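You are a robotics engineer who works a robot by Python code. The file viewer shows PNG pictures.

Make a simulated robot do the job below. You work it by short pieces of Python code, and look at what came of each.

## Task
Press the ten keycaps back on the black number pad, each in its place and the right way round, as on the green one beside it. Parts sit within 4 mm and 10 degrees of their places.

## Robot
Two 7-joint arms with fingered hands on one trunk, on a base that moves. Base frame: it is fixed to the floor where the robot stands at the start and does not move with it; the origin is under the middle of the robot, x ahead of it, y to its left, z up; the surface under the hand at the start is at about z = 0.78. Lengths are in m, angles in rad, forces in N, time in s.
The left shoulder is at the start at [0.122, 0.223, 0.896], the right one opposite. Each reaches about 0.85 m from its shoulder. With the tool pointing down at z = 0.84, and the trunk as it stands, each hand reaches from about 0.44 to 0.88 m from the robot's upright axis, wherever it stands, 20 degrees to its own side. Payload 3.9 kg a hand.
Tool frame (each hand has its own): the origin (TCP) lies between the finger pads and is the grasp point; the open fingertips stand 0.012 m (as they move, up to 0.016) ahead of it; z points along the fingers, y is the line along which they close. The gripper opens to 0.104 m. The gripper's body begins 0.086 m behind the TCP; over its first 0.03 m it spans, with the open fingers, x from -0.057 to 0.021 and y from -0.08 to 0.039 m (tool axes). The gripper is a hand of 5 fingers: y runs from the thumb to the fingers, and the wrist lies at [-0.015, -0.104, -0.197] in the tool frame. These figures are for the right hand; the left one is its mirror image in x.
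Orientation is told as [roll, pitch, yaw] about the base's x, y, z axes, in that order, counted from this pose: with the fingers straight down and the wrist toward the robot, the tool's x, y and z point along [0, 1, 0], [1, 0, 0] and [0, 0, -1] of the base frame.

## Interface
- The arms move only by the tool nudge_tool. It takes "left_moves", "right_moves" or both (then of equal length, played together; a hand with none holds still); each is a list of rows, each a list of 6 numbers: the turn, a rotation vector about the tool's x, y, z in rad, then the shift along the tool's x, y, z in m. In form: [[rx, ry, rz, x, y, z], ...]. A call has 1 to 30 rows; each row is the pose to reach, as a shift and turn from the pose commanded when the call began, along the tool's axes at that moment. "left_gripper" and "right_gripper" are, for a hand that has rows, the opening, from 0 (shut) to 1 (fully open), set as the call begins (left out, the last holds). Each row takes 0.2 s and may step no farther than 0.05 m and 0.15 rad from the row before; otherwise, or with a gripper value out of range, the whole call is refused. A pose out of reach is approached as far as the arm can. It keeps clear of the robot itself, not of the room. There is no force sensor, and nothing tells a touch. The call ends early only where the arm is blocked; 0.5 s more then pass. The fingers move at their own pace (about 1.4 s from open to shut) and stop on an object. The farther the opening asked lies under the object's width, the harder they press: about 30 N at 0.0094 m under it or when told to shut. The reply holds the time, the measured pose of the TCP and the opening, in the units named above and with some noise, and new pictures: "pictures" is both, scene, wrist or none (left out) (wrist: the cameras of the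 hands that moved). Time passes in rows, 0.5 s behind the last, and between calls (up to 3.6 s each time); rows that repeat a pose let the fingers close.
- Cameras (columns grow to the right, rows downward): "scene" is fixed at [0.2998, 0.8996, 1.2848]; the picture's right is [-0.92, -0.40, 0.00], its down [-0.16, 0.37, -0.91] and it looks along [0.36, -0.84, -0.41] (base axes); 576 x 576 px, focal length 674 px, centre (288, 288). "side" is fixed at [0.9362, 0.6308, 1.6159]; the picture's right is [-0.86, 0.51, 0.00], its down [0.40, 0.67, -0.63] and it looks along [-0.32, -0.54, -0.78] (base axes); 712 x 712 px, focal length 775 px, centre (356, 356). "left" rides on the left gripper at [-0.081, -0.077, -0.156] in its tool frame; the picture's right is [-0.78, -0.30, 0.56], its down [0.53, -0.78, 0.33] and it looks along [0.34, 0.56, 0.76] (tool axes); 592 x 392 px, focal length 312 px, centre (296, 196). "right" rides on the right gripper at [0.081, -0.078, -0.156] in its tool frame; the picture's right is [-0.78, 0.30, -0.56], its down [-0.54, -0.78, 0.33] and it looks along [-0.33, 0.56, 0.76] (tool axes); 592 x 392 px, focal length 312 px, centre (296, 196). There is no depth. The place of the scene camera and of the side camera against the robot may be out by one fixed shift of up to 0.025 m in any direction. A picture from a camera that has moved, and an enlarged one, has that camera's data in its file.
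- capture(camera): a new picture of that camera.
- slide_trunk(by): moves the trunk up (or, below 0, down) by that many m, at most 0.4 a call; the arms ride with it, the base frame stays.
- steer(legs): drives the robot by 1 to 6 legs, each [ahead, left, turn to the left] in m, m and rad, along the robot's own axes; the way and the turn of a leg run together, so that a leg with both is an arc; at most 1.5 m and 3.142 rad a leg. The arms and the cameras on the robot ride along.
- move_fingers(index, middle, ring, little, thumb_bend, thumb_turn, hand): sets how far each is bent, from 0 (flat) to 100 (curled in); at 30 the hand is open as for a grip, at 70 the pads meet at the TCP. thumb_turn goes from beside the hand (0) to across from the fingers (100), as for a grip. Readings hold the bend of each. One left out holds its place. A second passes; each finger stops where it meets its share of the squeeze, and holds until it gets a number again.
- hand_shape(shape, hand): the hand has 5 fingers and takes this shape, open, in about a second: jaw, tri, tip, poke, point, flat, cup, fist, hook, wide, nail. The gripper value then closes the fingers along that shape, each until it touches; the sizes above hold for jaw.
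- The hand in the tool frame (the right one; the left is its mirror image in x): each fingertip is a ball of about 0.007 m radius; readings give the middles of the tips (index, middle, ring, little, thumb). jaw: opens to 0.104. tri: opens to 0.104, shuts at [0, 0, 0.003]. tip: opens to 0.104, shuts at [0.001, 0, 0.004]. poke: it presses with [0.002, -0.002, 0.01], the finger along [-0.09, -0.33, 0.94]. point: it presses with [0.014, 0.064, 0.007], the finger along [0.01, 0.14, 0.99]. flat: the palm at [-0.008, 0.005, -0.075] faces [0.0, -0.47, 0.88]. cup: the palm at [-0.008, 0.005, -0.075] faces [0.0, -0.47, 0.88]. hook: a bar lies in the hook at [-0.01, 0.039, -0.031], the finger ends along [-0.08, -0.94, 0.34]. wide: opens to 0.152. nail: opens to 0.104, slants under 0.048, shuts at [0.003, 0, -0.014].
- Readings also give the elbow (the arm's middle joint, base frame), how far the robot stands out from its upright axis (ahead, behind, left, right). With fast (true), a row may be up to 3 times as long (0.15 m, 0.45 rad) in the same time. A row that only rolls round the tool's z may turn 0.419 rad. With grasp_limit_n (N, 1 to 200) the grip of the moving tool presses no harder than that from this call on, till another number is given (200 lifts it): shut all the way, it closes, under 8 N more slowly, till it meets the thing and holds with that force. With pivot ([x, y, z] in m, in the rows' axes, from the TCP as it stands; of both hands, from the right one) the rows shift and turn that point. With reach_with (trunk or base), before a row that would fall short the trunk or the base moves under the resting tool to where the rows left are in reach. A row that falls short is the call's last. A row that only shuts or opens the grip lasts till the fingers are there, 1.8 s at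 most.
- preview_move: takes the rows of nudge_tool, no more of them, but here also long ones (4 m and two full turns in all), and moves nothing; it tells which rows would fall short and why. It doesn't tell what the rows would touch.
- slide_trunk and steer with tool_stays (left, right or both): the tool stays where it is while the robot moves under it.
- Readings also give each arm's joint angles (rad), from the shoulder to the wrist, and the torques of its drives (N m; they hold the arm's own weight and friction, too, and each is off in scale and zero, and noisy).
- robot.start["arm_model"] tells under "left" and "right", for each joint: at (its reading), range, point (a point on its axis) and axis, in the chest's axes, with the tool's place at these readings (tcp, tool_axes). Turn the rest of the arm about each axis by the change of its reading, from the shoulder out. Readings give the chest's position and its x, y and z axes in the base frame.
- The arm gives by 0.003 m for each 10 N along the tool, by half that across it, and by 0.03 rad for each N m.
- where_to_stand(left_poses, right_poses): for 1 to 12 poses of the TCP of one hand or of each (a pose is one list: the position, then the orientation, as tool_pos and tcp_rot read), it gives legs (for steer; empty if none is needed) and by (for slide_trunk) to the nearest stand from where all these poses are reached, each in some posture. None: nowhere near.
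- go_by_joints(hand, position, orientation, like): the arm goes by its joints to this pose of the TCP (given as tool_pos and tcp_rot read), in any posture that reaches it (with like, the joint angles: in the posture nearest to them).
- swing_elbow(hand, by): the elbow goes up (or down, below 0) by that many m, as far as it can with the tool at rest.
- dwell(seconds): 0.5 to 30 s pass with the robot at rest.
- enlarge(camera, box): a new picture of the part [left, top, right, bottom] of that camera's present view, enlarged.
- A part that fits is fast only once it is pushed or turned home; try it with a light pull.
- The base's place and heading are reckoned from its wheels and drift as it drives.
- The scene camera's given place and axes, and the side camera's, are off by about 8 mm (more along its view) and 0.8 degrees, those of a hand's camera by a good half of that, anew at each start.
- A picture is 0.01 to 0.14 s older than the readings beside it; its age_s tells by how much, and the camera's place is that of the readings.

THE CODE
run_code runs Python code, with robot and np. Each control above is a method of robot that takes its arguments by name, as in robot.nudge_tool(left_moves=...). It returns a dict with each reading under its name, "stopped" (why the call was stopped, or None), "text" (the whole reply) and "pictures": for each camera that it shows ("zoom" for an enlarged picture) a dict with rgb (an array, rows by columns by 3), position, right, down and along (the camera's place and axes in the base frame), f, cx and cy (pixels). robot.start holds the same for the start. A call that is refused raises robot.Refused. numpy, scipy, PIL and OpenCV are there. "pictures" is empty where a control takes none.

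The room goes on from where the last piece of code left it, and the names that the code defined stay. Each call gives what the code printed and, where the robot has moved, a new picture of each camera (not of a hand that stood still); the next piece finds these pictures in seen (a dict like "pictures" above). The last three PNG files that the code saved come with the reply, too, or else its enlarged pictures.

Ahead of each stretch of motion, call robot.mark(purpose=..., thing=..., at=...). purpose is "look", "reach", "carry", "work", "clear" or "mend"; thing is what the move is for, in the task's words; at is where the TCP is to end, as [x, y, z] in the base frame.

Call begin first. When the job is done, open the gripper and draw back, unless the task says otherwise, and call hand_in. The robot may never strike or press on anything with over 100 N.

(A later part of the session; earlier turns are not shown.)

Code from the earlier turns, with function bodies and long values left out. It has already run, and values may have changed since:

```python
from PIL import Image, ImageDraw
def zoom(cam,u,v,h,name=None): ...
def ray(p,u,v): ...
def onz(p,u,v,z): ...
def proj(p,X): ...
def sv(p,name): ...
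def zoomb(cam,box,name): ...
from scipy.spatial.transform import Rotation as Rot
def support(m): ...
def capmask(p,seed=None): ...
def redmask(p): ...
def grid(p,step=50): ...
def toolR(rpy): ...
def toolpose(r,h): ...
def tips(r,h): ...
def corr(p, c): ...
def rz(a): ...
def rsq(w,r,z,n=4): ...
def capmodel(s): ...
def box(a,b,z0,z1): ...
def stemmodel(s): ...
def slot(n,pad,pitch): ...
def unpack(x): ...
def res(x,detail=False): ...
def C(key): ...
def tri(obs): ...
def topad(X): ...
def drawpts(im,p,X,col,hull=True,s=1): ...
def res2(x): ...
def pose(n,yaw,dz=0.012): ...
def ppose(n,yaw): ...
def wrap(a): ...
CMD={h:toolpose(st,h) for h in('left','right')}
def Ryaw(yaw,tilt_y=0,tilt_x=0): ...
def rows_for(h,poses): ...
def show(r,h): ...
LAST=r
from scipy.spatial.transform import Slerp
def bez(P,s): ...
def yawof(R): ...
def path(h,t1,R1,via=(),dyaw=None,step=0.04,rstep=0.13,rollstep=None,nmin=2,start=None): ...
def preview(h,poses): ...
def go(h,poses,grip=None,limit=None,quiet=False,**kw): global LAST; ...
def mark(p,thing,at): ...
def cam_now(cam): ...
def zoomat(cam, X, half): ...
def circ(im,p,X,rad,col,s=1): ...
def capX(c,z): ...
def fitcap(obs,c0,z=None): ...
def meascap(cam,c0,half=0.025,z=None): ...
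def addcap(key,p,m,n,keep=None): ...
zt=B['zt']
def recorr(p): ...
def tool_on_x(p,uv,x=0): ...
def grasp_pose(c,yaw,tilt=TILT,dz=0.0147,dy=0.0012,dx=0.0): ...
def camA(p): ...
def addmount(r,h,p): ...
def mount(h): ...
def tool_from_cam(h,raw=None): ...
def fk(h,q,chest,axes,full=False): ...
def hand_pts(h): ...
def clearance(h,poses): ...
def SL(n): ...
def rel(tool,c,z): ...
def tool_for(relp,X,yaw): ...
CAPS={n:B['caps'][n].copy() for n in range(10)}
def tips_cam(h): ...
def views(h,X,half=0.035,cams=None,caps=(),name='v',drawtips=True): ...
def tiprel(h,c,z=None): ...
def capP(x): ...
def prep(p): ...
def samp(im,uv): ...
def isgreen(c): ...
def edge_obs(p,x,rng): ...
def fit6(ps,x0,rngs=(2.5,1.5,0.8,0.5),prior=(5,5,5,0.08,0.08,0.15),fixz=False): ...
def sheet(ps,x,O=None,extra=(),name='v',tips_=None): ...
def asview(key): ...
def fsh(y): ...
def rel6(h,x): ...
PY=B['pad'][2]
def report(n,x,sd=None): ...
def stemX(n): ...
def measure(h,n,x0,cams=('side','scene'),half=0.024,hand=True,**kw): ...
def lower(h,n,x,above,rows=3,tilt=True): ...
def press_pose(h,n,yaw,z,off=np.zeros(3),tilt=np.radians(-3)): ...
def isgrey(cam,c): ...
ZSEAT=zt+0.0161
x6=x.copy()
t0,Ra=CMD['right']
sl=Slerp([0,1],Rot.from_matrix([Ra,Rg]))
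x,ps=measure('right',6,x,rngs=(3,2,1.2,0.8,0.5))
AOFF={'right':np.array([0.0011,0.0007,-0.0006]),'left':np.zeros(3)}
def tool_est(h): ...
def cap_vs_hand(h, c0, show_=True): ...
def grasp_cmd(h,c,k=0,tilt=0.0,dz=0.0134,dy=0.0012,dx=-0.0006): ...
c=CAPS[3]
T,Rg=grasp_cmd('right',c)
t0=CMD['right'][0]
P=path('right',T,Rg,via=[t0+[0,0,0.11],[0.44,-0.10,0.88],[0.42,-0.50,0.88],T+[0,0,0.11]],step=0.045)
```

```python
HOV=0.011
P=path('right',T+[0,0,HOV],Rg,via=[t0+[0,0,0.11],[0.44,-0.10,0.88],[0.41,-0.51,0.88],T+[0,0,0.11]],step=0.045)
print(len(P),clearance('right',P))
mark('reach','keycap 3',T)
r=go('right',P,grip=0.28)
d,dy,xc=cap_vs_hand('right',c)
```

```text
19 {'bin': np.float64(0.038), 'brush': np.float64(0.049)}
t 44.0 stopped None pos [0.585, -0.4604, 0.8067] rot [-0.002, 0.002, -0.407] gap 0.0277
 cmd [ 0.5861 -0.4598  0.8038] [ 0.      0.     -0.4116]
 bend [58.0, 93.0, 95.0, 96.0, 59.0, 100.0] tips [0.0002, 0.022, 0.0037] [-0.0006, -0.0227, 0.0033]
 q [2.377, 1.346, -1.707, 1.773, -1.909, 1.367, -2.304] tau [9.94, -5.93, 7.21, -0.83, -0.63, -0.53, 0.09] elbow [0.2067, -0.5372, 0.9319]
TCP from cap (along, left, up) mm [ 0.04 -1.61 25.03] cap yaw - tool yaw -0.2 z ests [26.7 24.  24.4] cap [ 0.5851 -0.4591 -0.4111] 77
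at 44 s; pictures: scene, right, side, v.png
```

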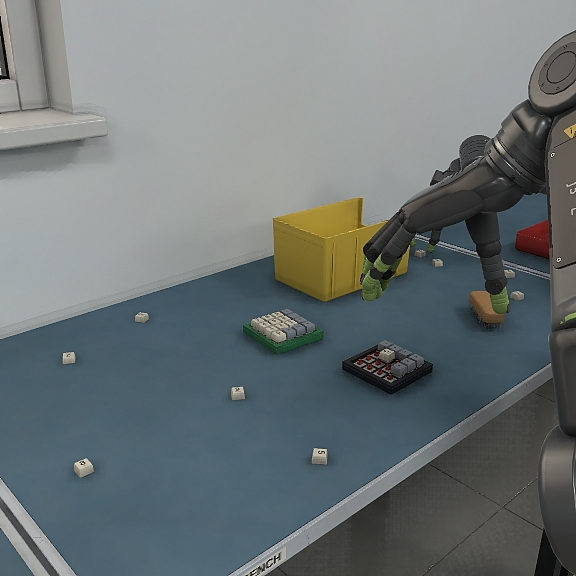

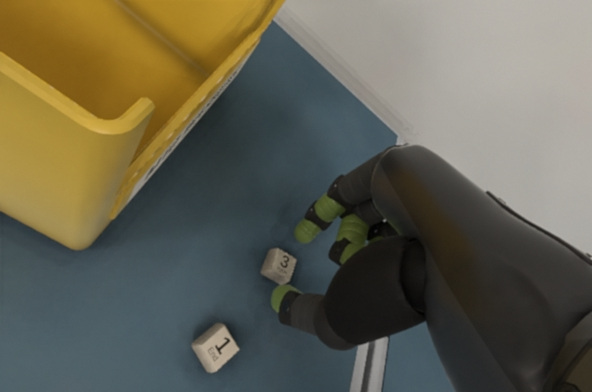

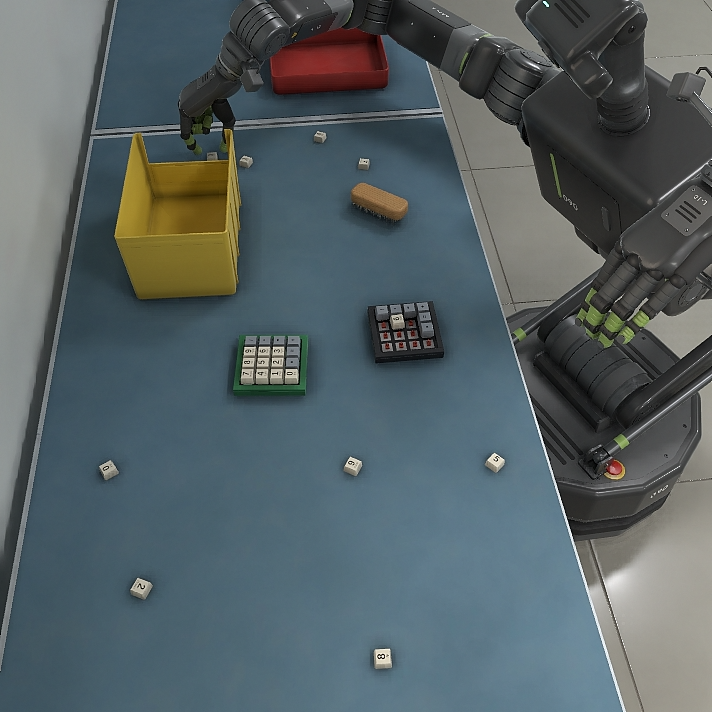

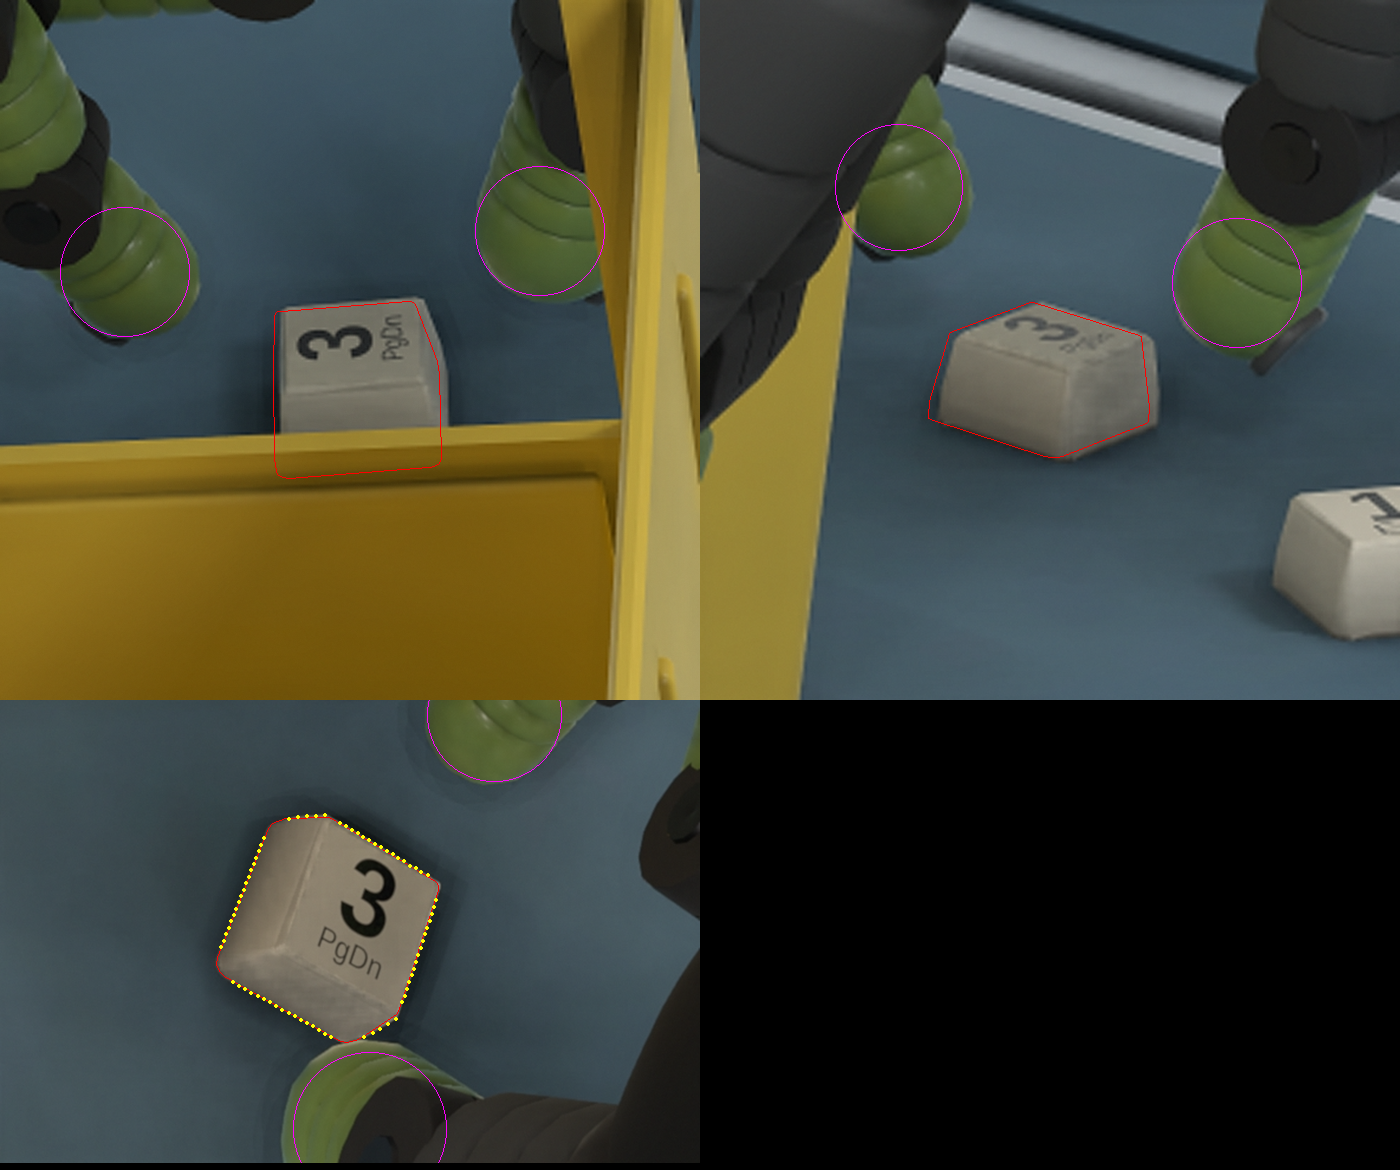

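```python
def descend(h,dv,dyaw=0.0,rows=3):
    t0,Ra=CMD[h]; D=rz(yawof(Ra))@np.array(dv); P=[]
    for k in range(1,rows+1):
        a=min(1,k/(rows-1)); b=(1-np.cos(np.pi*k/rows))/2
        P.append((t0+np.r_[D[:2]*a,D[2]*b],rz(dyaw*a)@Ra))
    return go(h,P,quiet=True)
r=descend('right',[0.0010,0.0008,-0.0110])
r=go('right',[CMD['right']],grip=0,limit=3)
def held_on_table(h,c,cams=None):
    ps=[zoomat(cam,[c[0],c[1],zt+0.008],0.026) for cam in (cams or ('side','scene',h))]
    use=[p for p in ps if p['cam']!=h] if len(ps)>2 else ps
    x,sd,O=fit6(use,[c[0],c[1],zt,0,0,c[2]],prior=(3,3,0.2,0.01,0.01,0.1))
    t,R,all_=tool_est(h); tp=t+np.array(LAST[h+'_fingertips'])[[0,4]]@R.T
    print('cap shift',((x[:3]-[c[0],c[1],zt])@rz(c[2])*1000).round(2),np.degrees(x[5]-c[2]).round(1),'z ests',((all_[:,2]-zt)*1000).round(1),'tips',((tp-x[:3])@rz(yawof(R))*1000).round(1).tolist())
    sheet(ps,x,O+[(None,[])]*(len(ps)-len(use)),tips_=tp); x[3:5]=0
    return x,ps
x,ps=held_on_table('right',c)
```

```text
t 46.3 stopped None pos [0.5863, -0.4591, 0.7933] rot [-0.002, 0.002, -0.407] gap 0.012
 cmd [ 0.5874 -0.4595  0.7928] [ 0.      0.     -0.4116]
 bend [65.0, 95.0, 97.0, 98.0, 64.0, 100.0] tips [0.0005, 0.0117, 0.0038] [-0.0002, -0.0149, 0.0025]
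 q [2.354, 1.351, -1.714, 1.782, -1.923, 1.342, -2.292] tau [9.24, -4.75, 7.25, -0.8, -0.65, -0.55, 0.08] elbow [0.2043, -0.5388, 0.9317]
cap shift [-0.59  0.7   0.28] 1.6 z ests [13.3 13.8 13.4] tips [[14.3, 0.0, 9.4], [-12.3, -0.7, 10.8]]
at 46 s; pictures: scene, right, side, v.png
```

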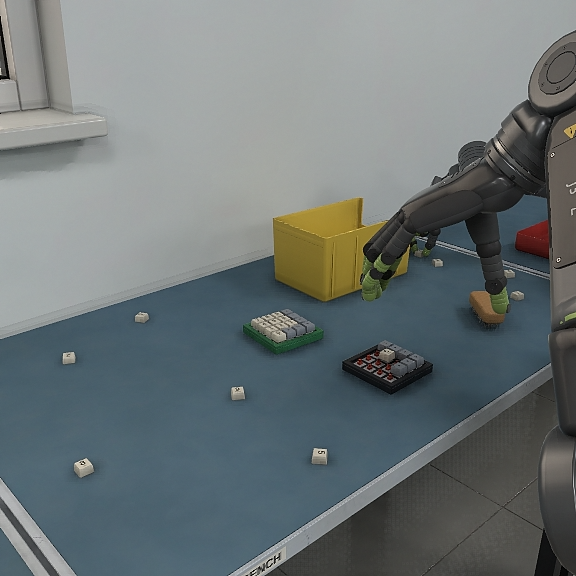

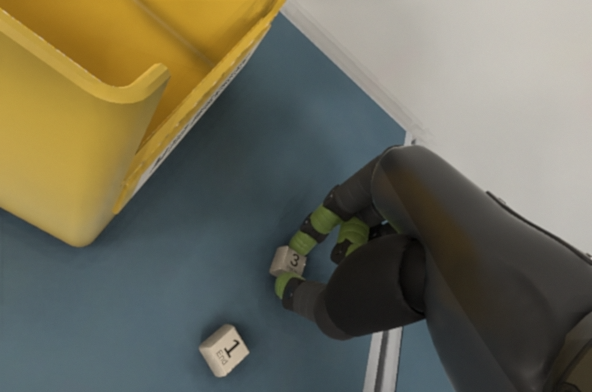

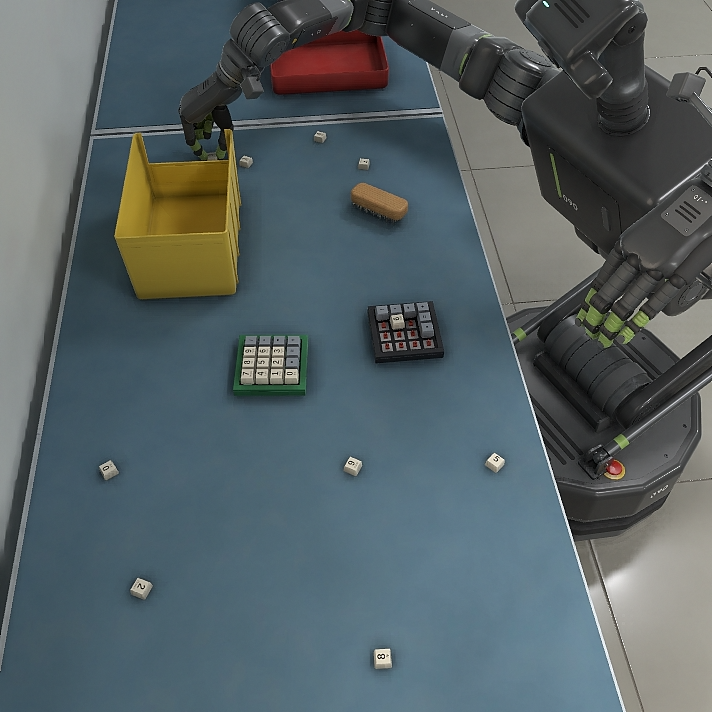

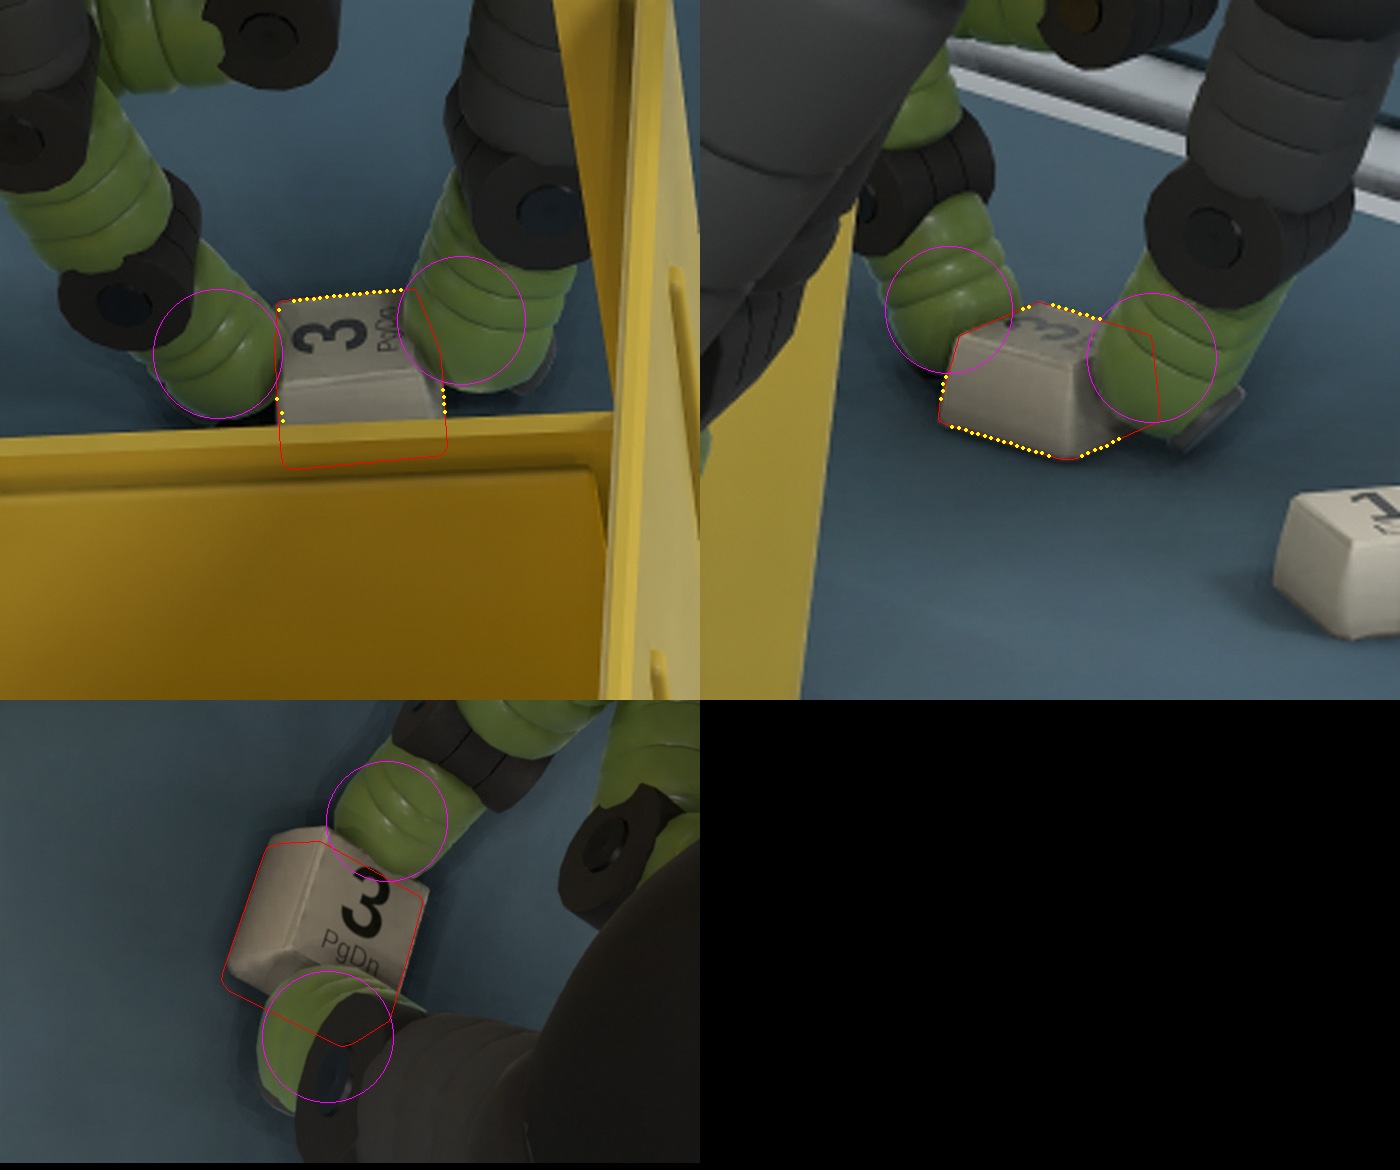

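```python
REL=rel6('right',x)
T,Rp=tool_for(REL,SL(3)+[0,0,ZSEAT+0.013],PY); t0=CMD['right'][0]
P=path('right',T,Rp,via=[t0+[0,0,0.10],[0.41,-0.51,0.865],[0.47,-0.10,0.865],T+[0,0,0.06]],step=0.045)
print(len(P),clearance('right',P))
mark('carry','keycap 3',T-[0,0,0.006])
r=go('right',P)
x,ps=measure('right',3,[*SL(3)[:2],ZSEAT+0.013,0,0,PY])
```

```text
18 {'bin': np.float64(0.031), 'brush': np.float64(0.032)}
t 51.2 stopped None pos [0.5051, 0.0371, 0.8239] rot [-0.002, 0.0, -0.457] gap 0.0124
 cmd [0.506  0.0384 0.8216] [ 0.      0.     -0.4553]
 bend [65.0, 96.0, 98.0, 99.0, 64.0, 100.0] tips [0.0005, 0.0117, 0.0038] [-0.0002, -0.0149, 0.0025]
 q [2.503, 0.087, -1.667, 1.799, -1.627, 1.754, -1.045] tau [13.08, 2.21, 5.66, -2.75, -0.76, 0.23, 0.03] elbow [0.4086, -0.2335, 1.0569]
cap 3: up 2.33 left 1.10 above seat 13.75 tilt [-2.  -1.5] yaw -0.2 [0.18 0.17 0.16 0.99 1.15 1.18]
at 51 s; pictures: scene, right, side, v.png
```

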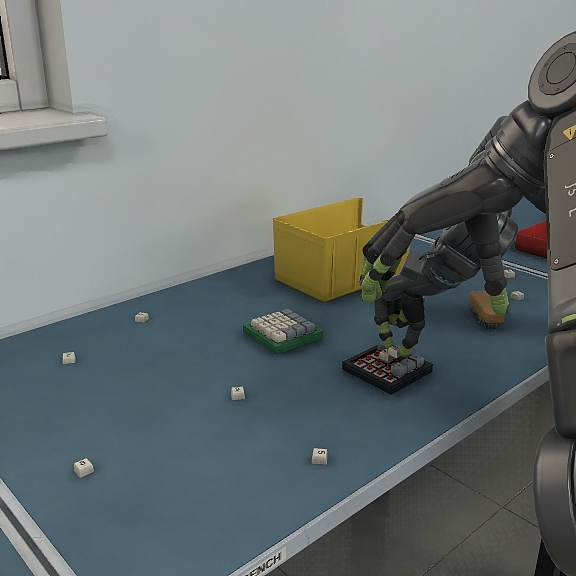

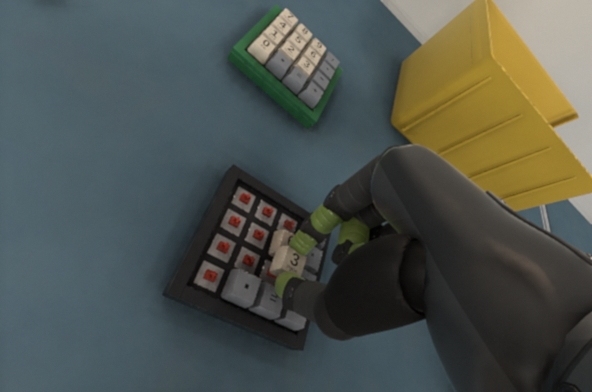

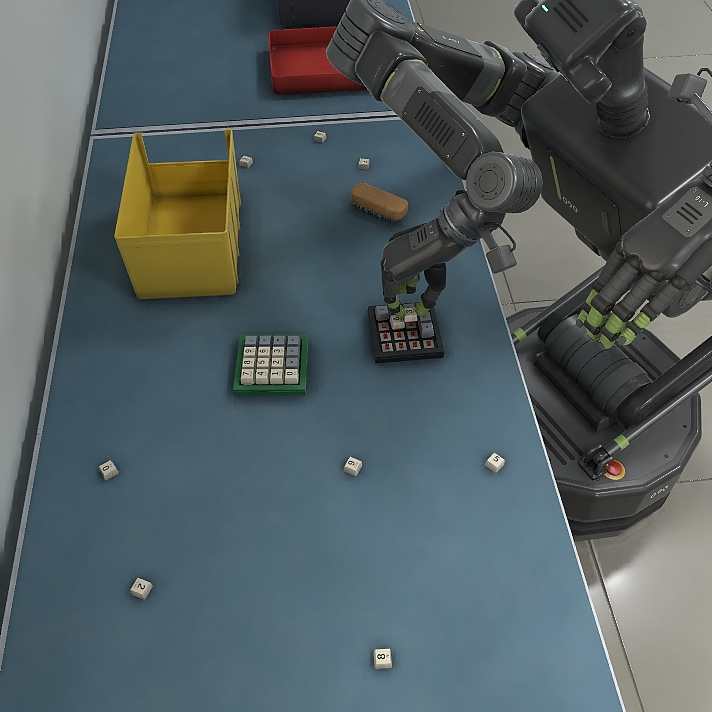

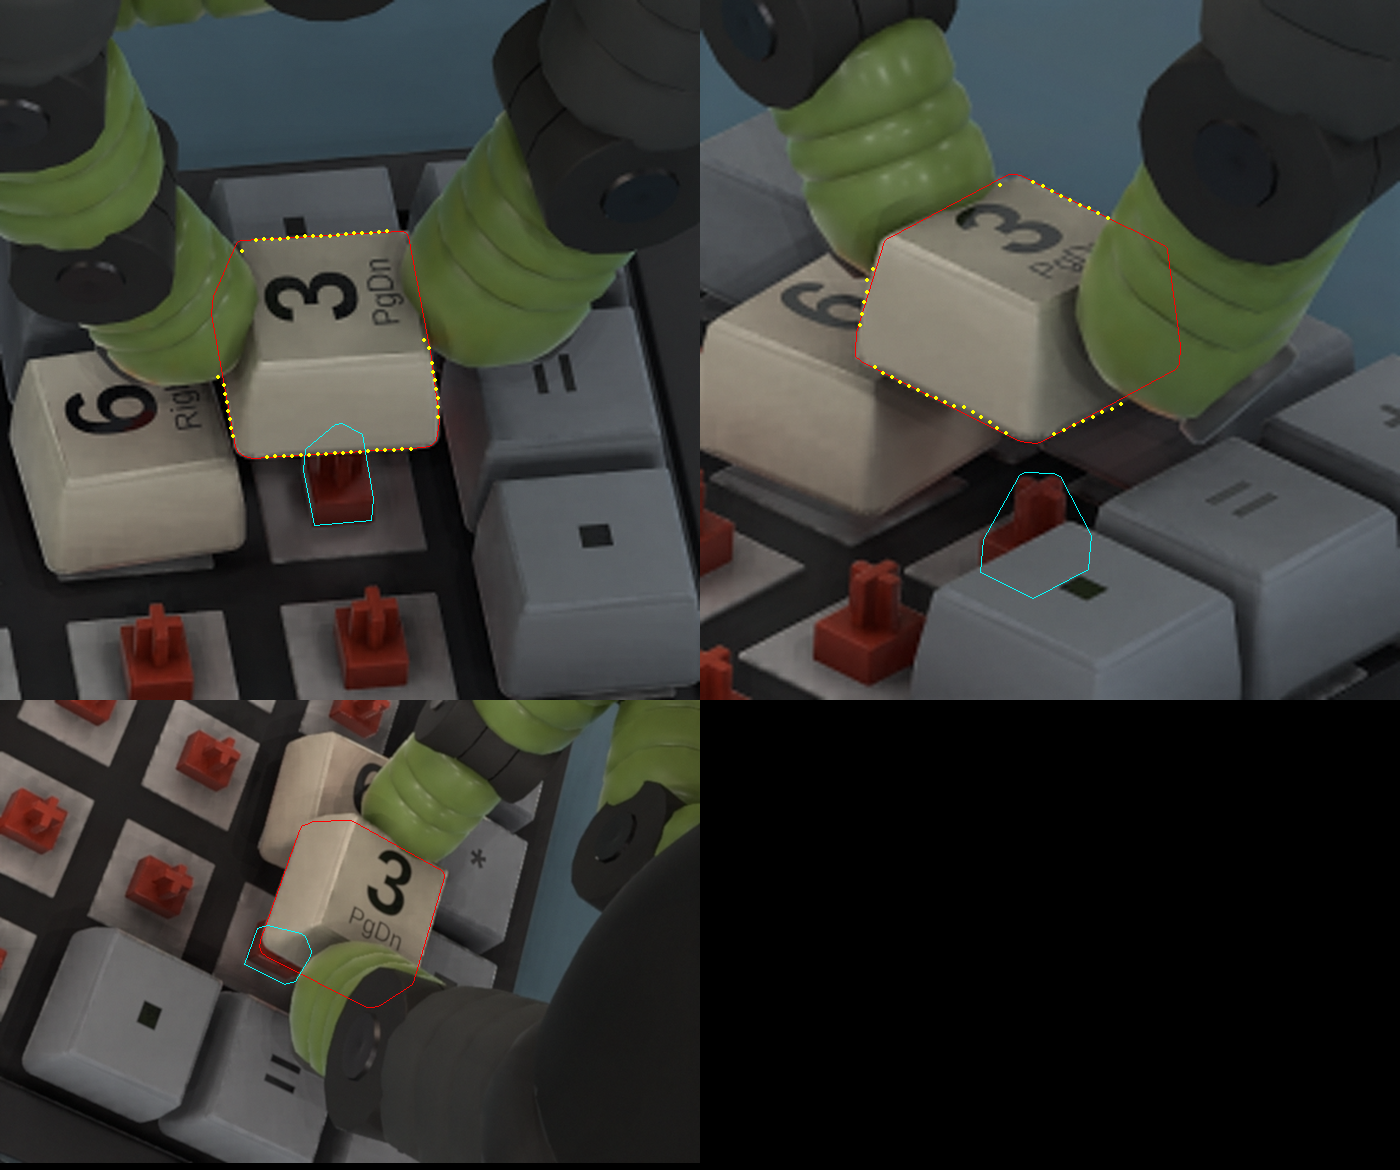

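```python
def lower(h,n,x,above,rows=3,tilt=False,yaw=0.0,off=(0,0)):
    y=x.copy()
    if not tilt: y[3:5]=0
    T,Rp=tool_for(rel6(h,y),SL(n)+[0,0,ZSEAT+above]+rz(PY)@[off[0],off[1],0],PY+yaw); t0,Ra=CMD[h]
    sl=Slerp([0,1],Rot.from_matrix([Ra,Rp])); P=[]
    for k in range(1,rows+1):
        a=min(1,k/max(1,rows-1)*1.2); b=(1-np.cos(np.pi*k/rows))/2
        P.append((np.r_[t0[:2]+(T[:2]-t0[:2])*a,t0[2]+(T[2]-t0[2])*b],sl(a).as_matrix()))
    return P
r=go('right',lower('right',3,x,0.0080,rows=3,yaw=np.radians(1)))
x,ps=measure('right',3,[*SL(3)[:2],ZSEAT+0.008,0,0,PY])
```

```text
t 52.1 stopped None pos [0.5021, 0.0373, 0.8178] rot [-0.003, -0.001, -0.437] gap 0.0125
 cmd [0.5035 0.0384 0.8159] [ 0.      0.     -0.4339]
 bend [65.0, 96.0, 98.0, 99.0, 64.0, 100.0] tips [0.0005, 0.0117, 0.0038] [-0.0002, -0.0149, 0.0025]
 q [2.494, 0.091, -1.67, 1.819, -1.639, 1.744, -1.047] tau [12.75, 0.79, 5.56, -2.79, -0.55, 0.2, 0.16] elbow [0.4087, -0.2296, 1.0564]
cap 3: up 0.35 left -0.26 above seat 7.87 tilt [-2.5 -1.6] yaw 1.4 [0.2  0.17 0.16 0.9  1.25 1.33]
at 52 s; pictures: scene, right, side, v.png
```

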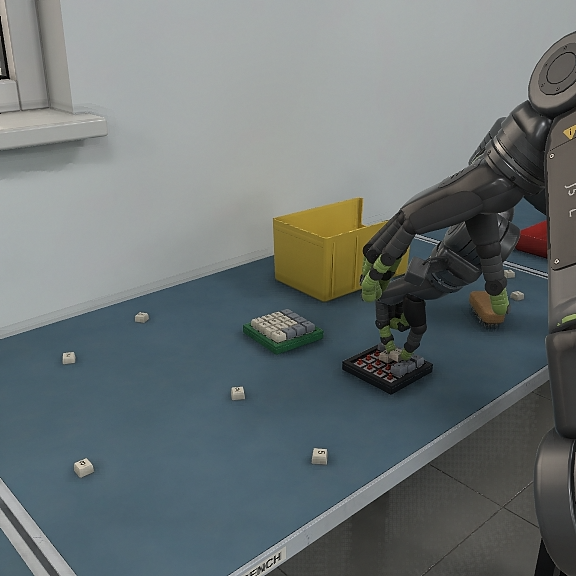

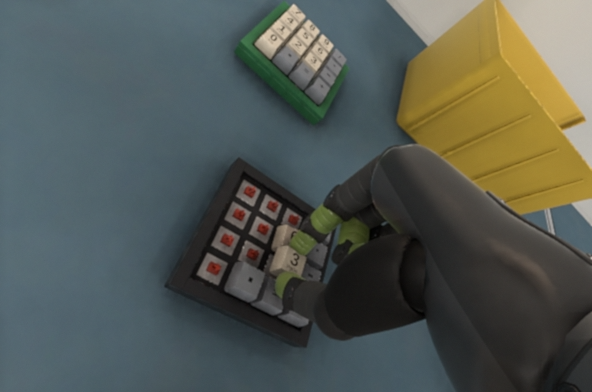

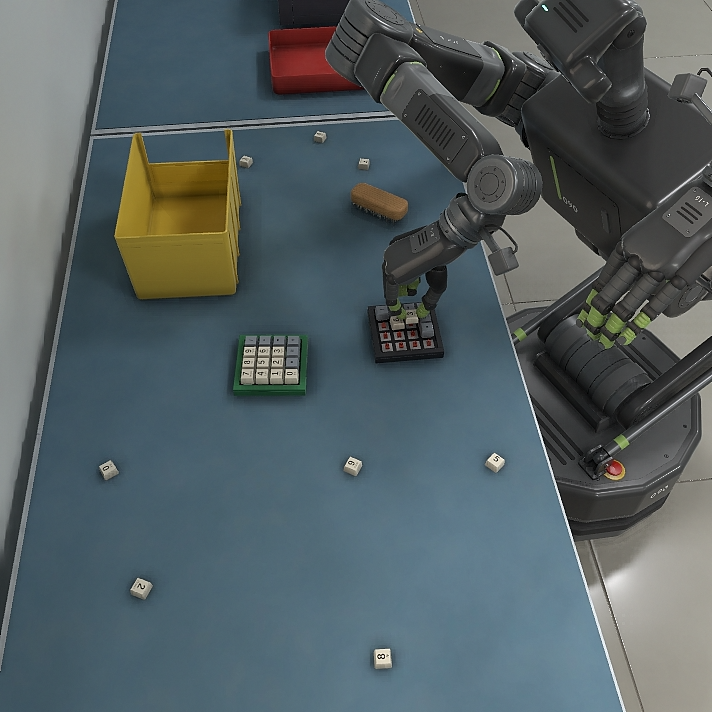

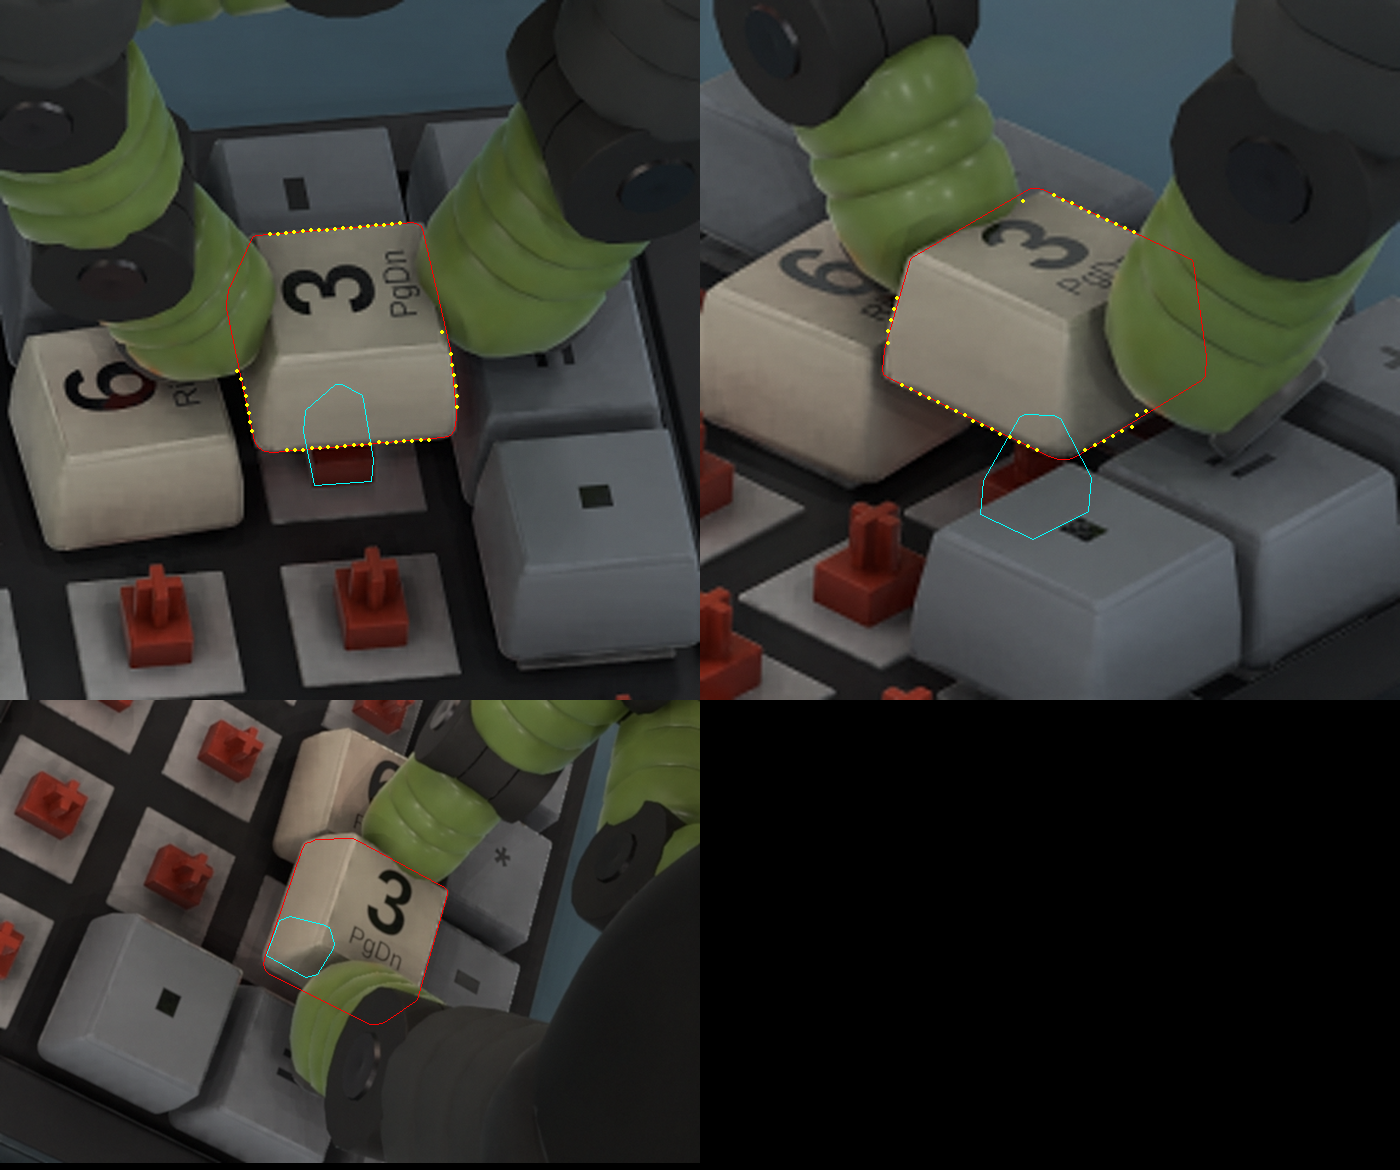

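```python
r=go('right',[CMD['right']],grip=0.2)
x,ps=measure('right',3,[*SL(3)[:2],ZSEAT+0.002,0,0,PY],rngs=(3,2,1.2,0.8,0.5))
```

```text
t 53.5 stopped None pos [0.5019, 0.0377, 0.8179] rot [-0.003, -0.001, -0.437] gap 0.0222
 cmd [0.5035 0.0384 0.8159] [ 0.      0.     -0.4339]
 bend [62.0, 96.0, 98.0, 99.0, 61.0, 100.0] tips [0.0008, 0.0176, 0.0041] [0.0017, -0.0202, 0.0033]
 q [2.494, 0.089, -1.67, 1.819, -1.637, 1.744, -1.047] tau [12.47, 2.0, 5.53, -2.97, -0.65, 0.21, 0.09] elbow [0.4087, -0.2296, 1.0564]
cap 3: up -0.66 left -0.03 above seat 1.39 tilt [-2.1  2.9] yaw -2.0 [0.11 0.16 0.12 1.02 1.43 1.26]
at 53 s; pictures: scene, right, side, v.png
```

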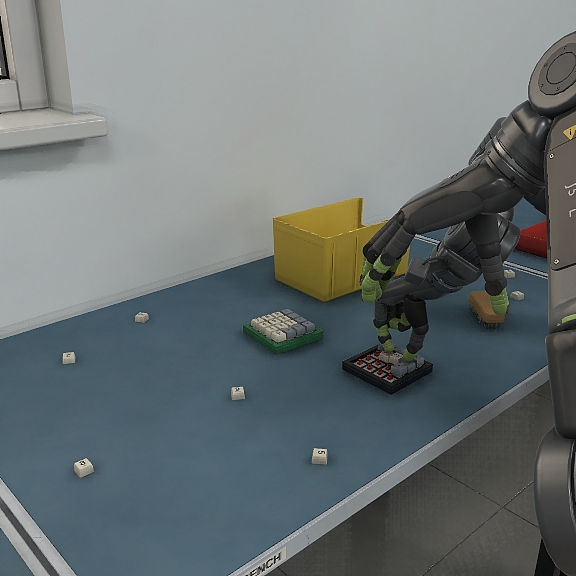

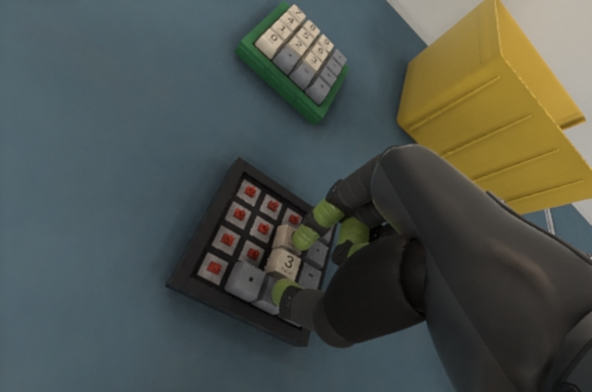

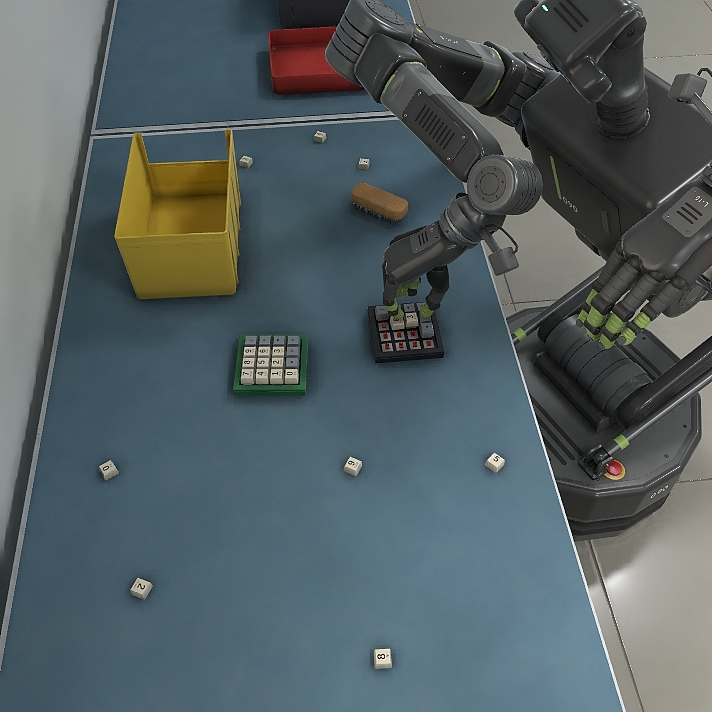

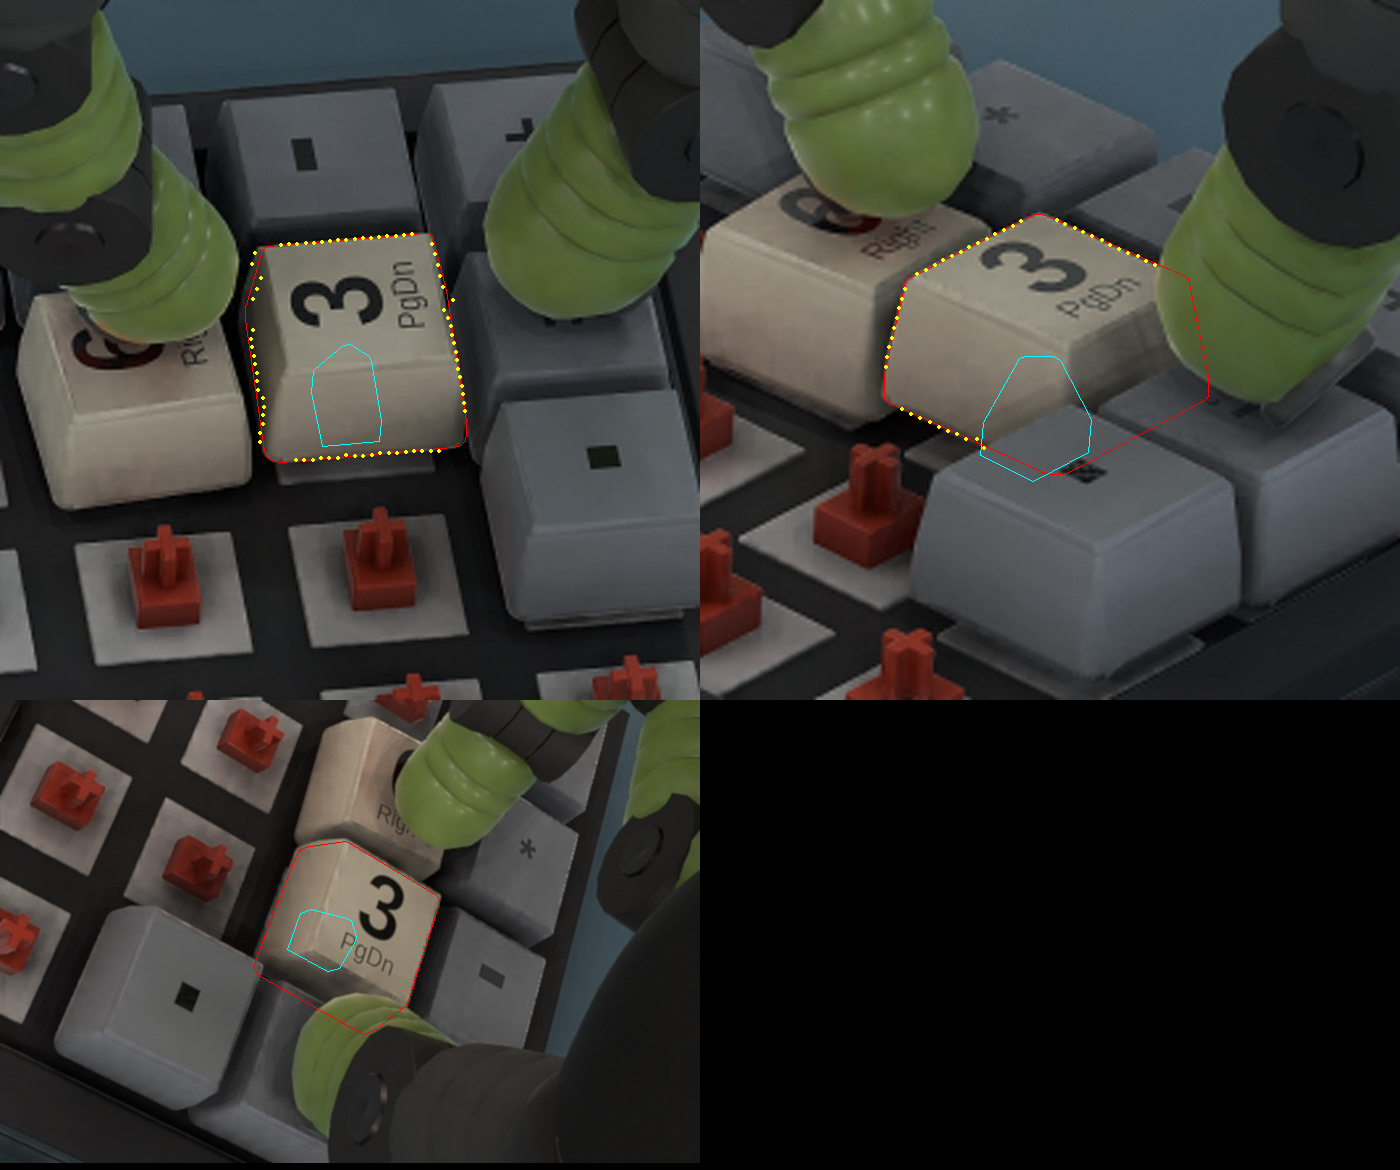

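```python
LOOSE={3:x.copy()}
c=CAPS[1]; T,Rg=grasp_cmd('right',c); t0=CMD['right'][0]
P=path('right',T+[0,0,HOV],Rg,via=[t0+[0,0,0.11],[0.45,-0.10,0.875],[0.43,-0.44,0.875],T+[0,0,0.10]],step=0.045)
print(len(P),clearance('right',P),preview('right',P))
mark('mend','keycap 1',T)
P0=[(t0+[0,0,0.005],CMD['right'][1])]
P=path('right',T+[0,0,HOV],Rg,via=[t0+[0,0,0.11],[0.45,-0.10,0.875],[0.43,-0.44,0.875],T+[0,0,0.10]],step=0.045)
if min(clearance('right',P).values())>0.018:
    r=go('right',P)
    d,dy,xc=cap_vs_hand('right',c)
```

```text
17 {'bin': np.float64(0.045), 'brush': np.float64(0.045)} every row is in reach
right fingertips at the last pose, as now bent (base frame): [[0.549, -0.434, 0.8], [0.53, -0.422, 0.856], [0.515, -0.43, 0.864], [0.506, -0.435, 0.87], [0.528, -0.403, 0.801]]
t 58.1 stopped None pos [0.5381, -0.4209, 0.8044] rot [-0.004, 0.004, -0.949] gap 0.0209
 cmd [ 0.5403 -0.42    0.8038] [ 0.      0.     -0.9494]
 bend [61.0, 93.0, 95.0, 96.0, 62.0, 100.0] tips [0.0008, 0.0176, 0.0041] [0.0003, -0.0183, 0.0025]
 q [2.445, 1.257, -1.773, 1.983, -1.995, 1.77, -1.588] tau [10.14, -5.68, 7.05, -0.89, -0.77, -0.05, 0.13] elbow [0.2305, -0.529, 0.9506]
TCP from cap (along, left, up) mm [ 1.39 -2.87 24.13] cap yaw - tool yaw -0.1 z ests [24.4 23.6 24.4] cap [ 0.5383 -0.4191 -0.9472] 69
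at 58 s; pictures: scene, right, side, v.png
```

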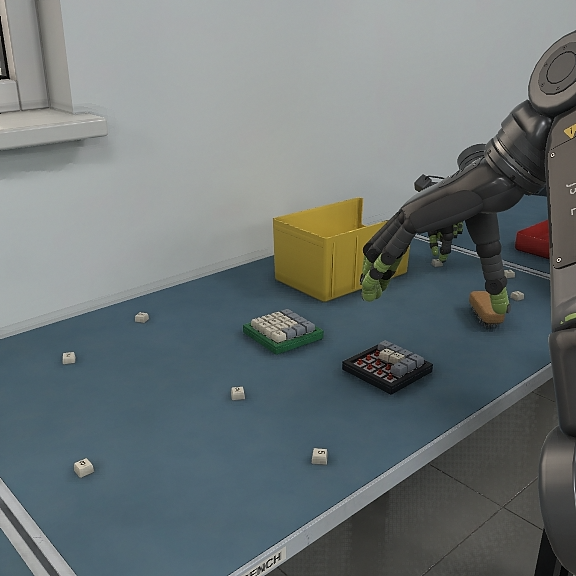

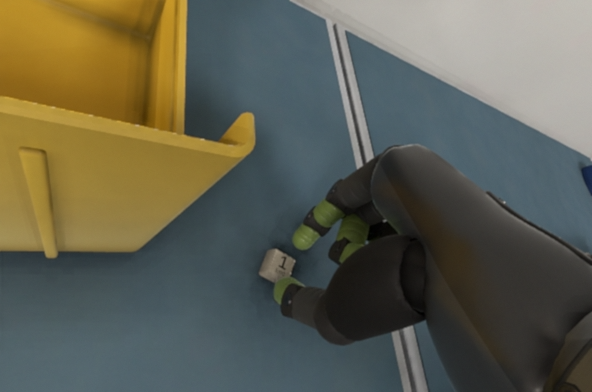

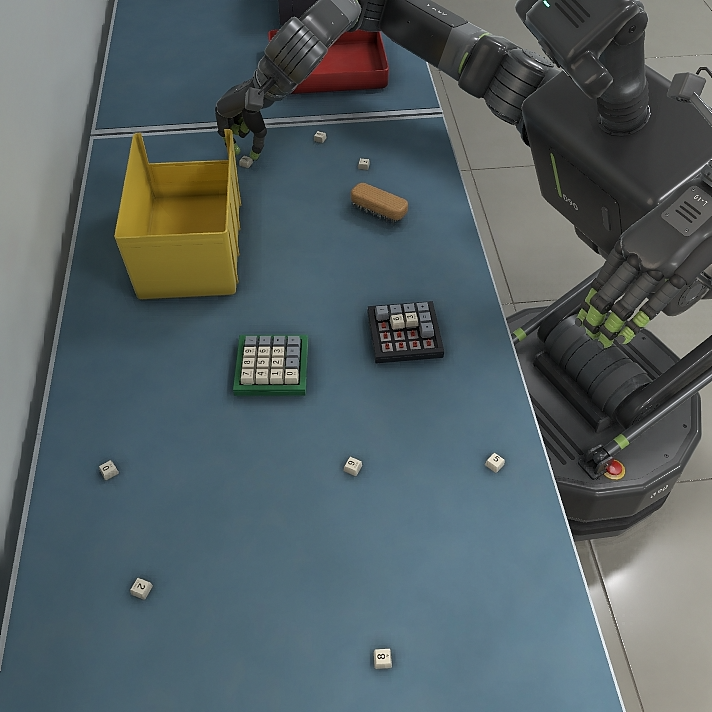

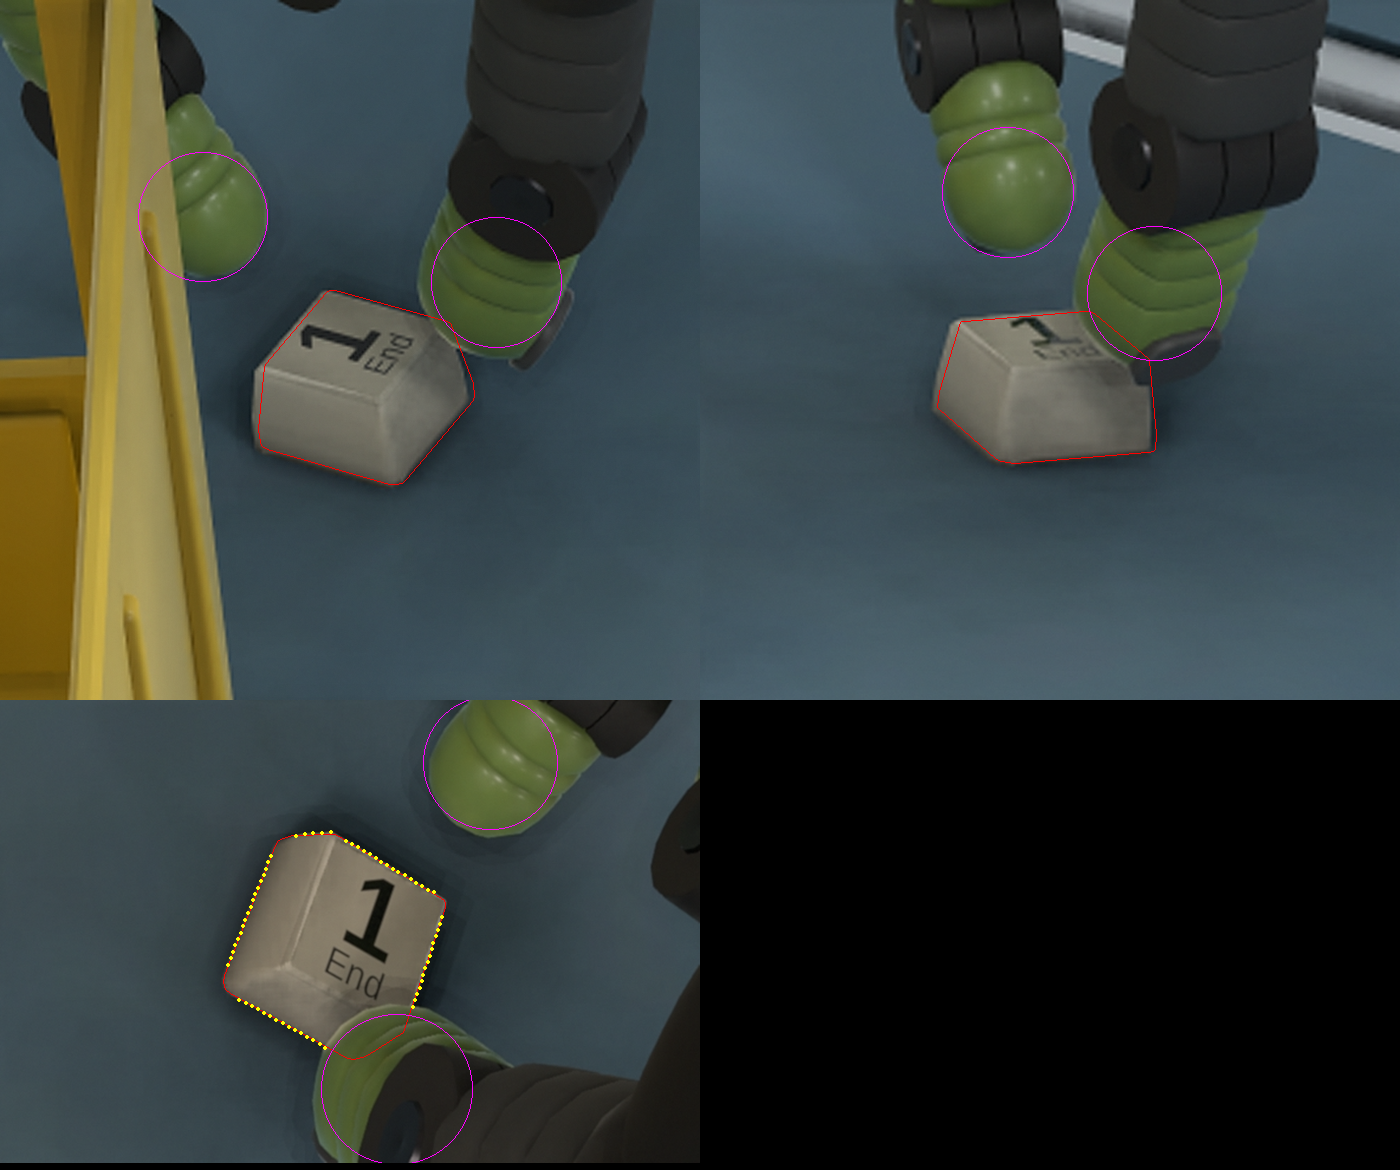

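```python
def pick(h,c,d,dy,want=(0.0012,-0.0005,0.0134),grip=None,cams=None):
    sx=1 if h=='right' else -1
    dv=np.array([want[0],sx*want[1],want[2]])-d; print('descend',(dv*1000).round(1),np.degrees(dy).round(1))
    descend(h,dv,dy)
    go(h,[CMD[h]],grip=0,limit=3)
    return held_on_table(h,c,cams)
x,ps=pick('right',c,d,0)
```

```text
descend [ -0.2   2.4 -10.7] 0.0
t 60.2 stopped None pos [0.5406, -0.4186, 0.7959] rot [-0.004, 0.004, -0.949] gap 0.009
 cmd [ 0.5421 -0.4185  0.7931] [ 0.      0.     -0.9494]
 bend [65.0, 96.0, 98.0, 99.0, 65.0, 100.0] tips [0.0009, 0.013, 0.0044] [0.0003, -0.0152, 0.0033]
 q [2.423, 1.253, -1.78, 1.988, -2.007, 1.752, -1.567] tau [9.51, -5.76, 6.39, -1.32, -0.72, -0.15, 0.1] elbow [0.2289, -0.5294, 0.9484]
cap shift [-0.96  0.14  0.  ] 1.9 z ests [15.9 14.6 13.7] tips [[14.0, 2.4, 10.3], [-14.2, 1.8, 11.5]]
at 60 s; pictures: scene, right, side, v.png
```

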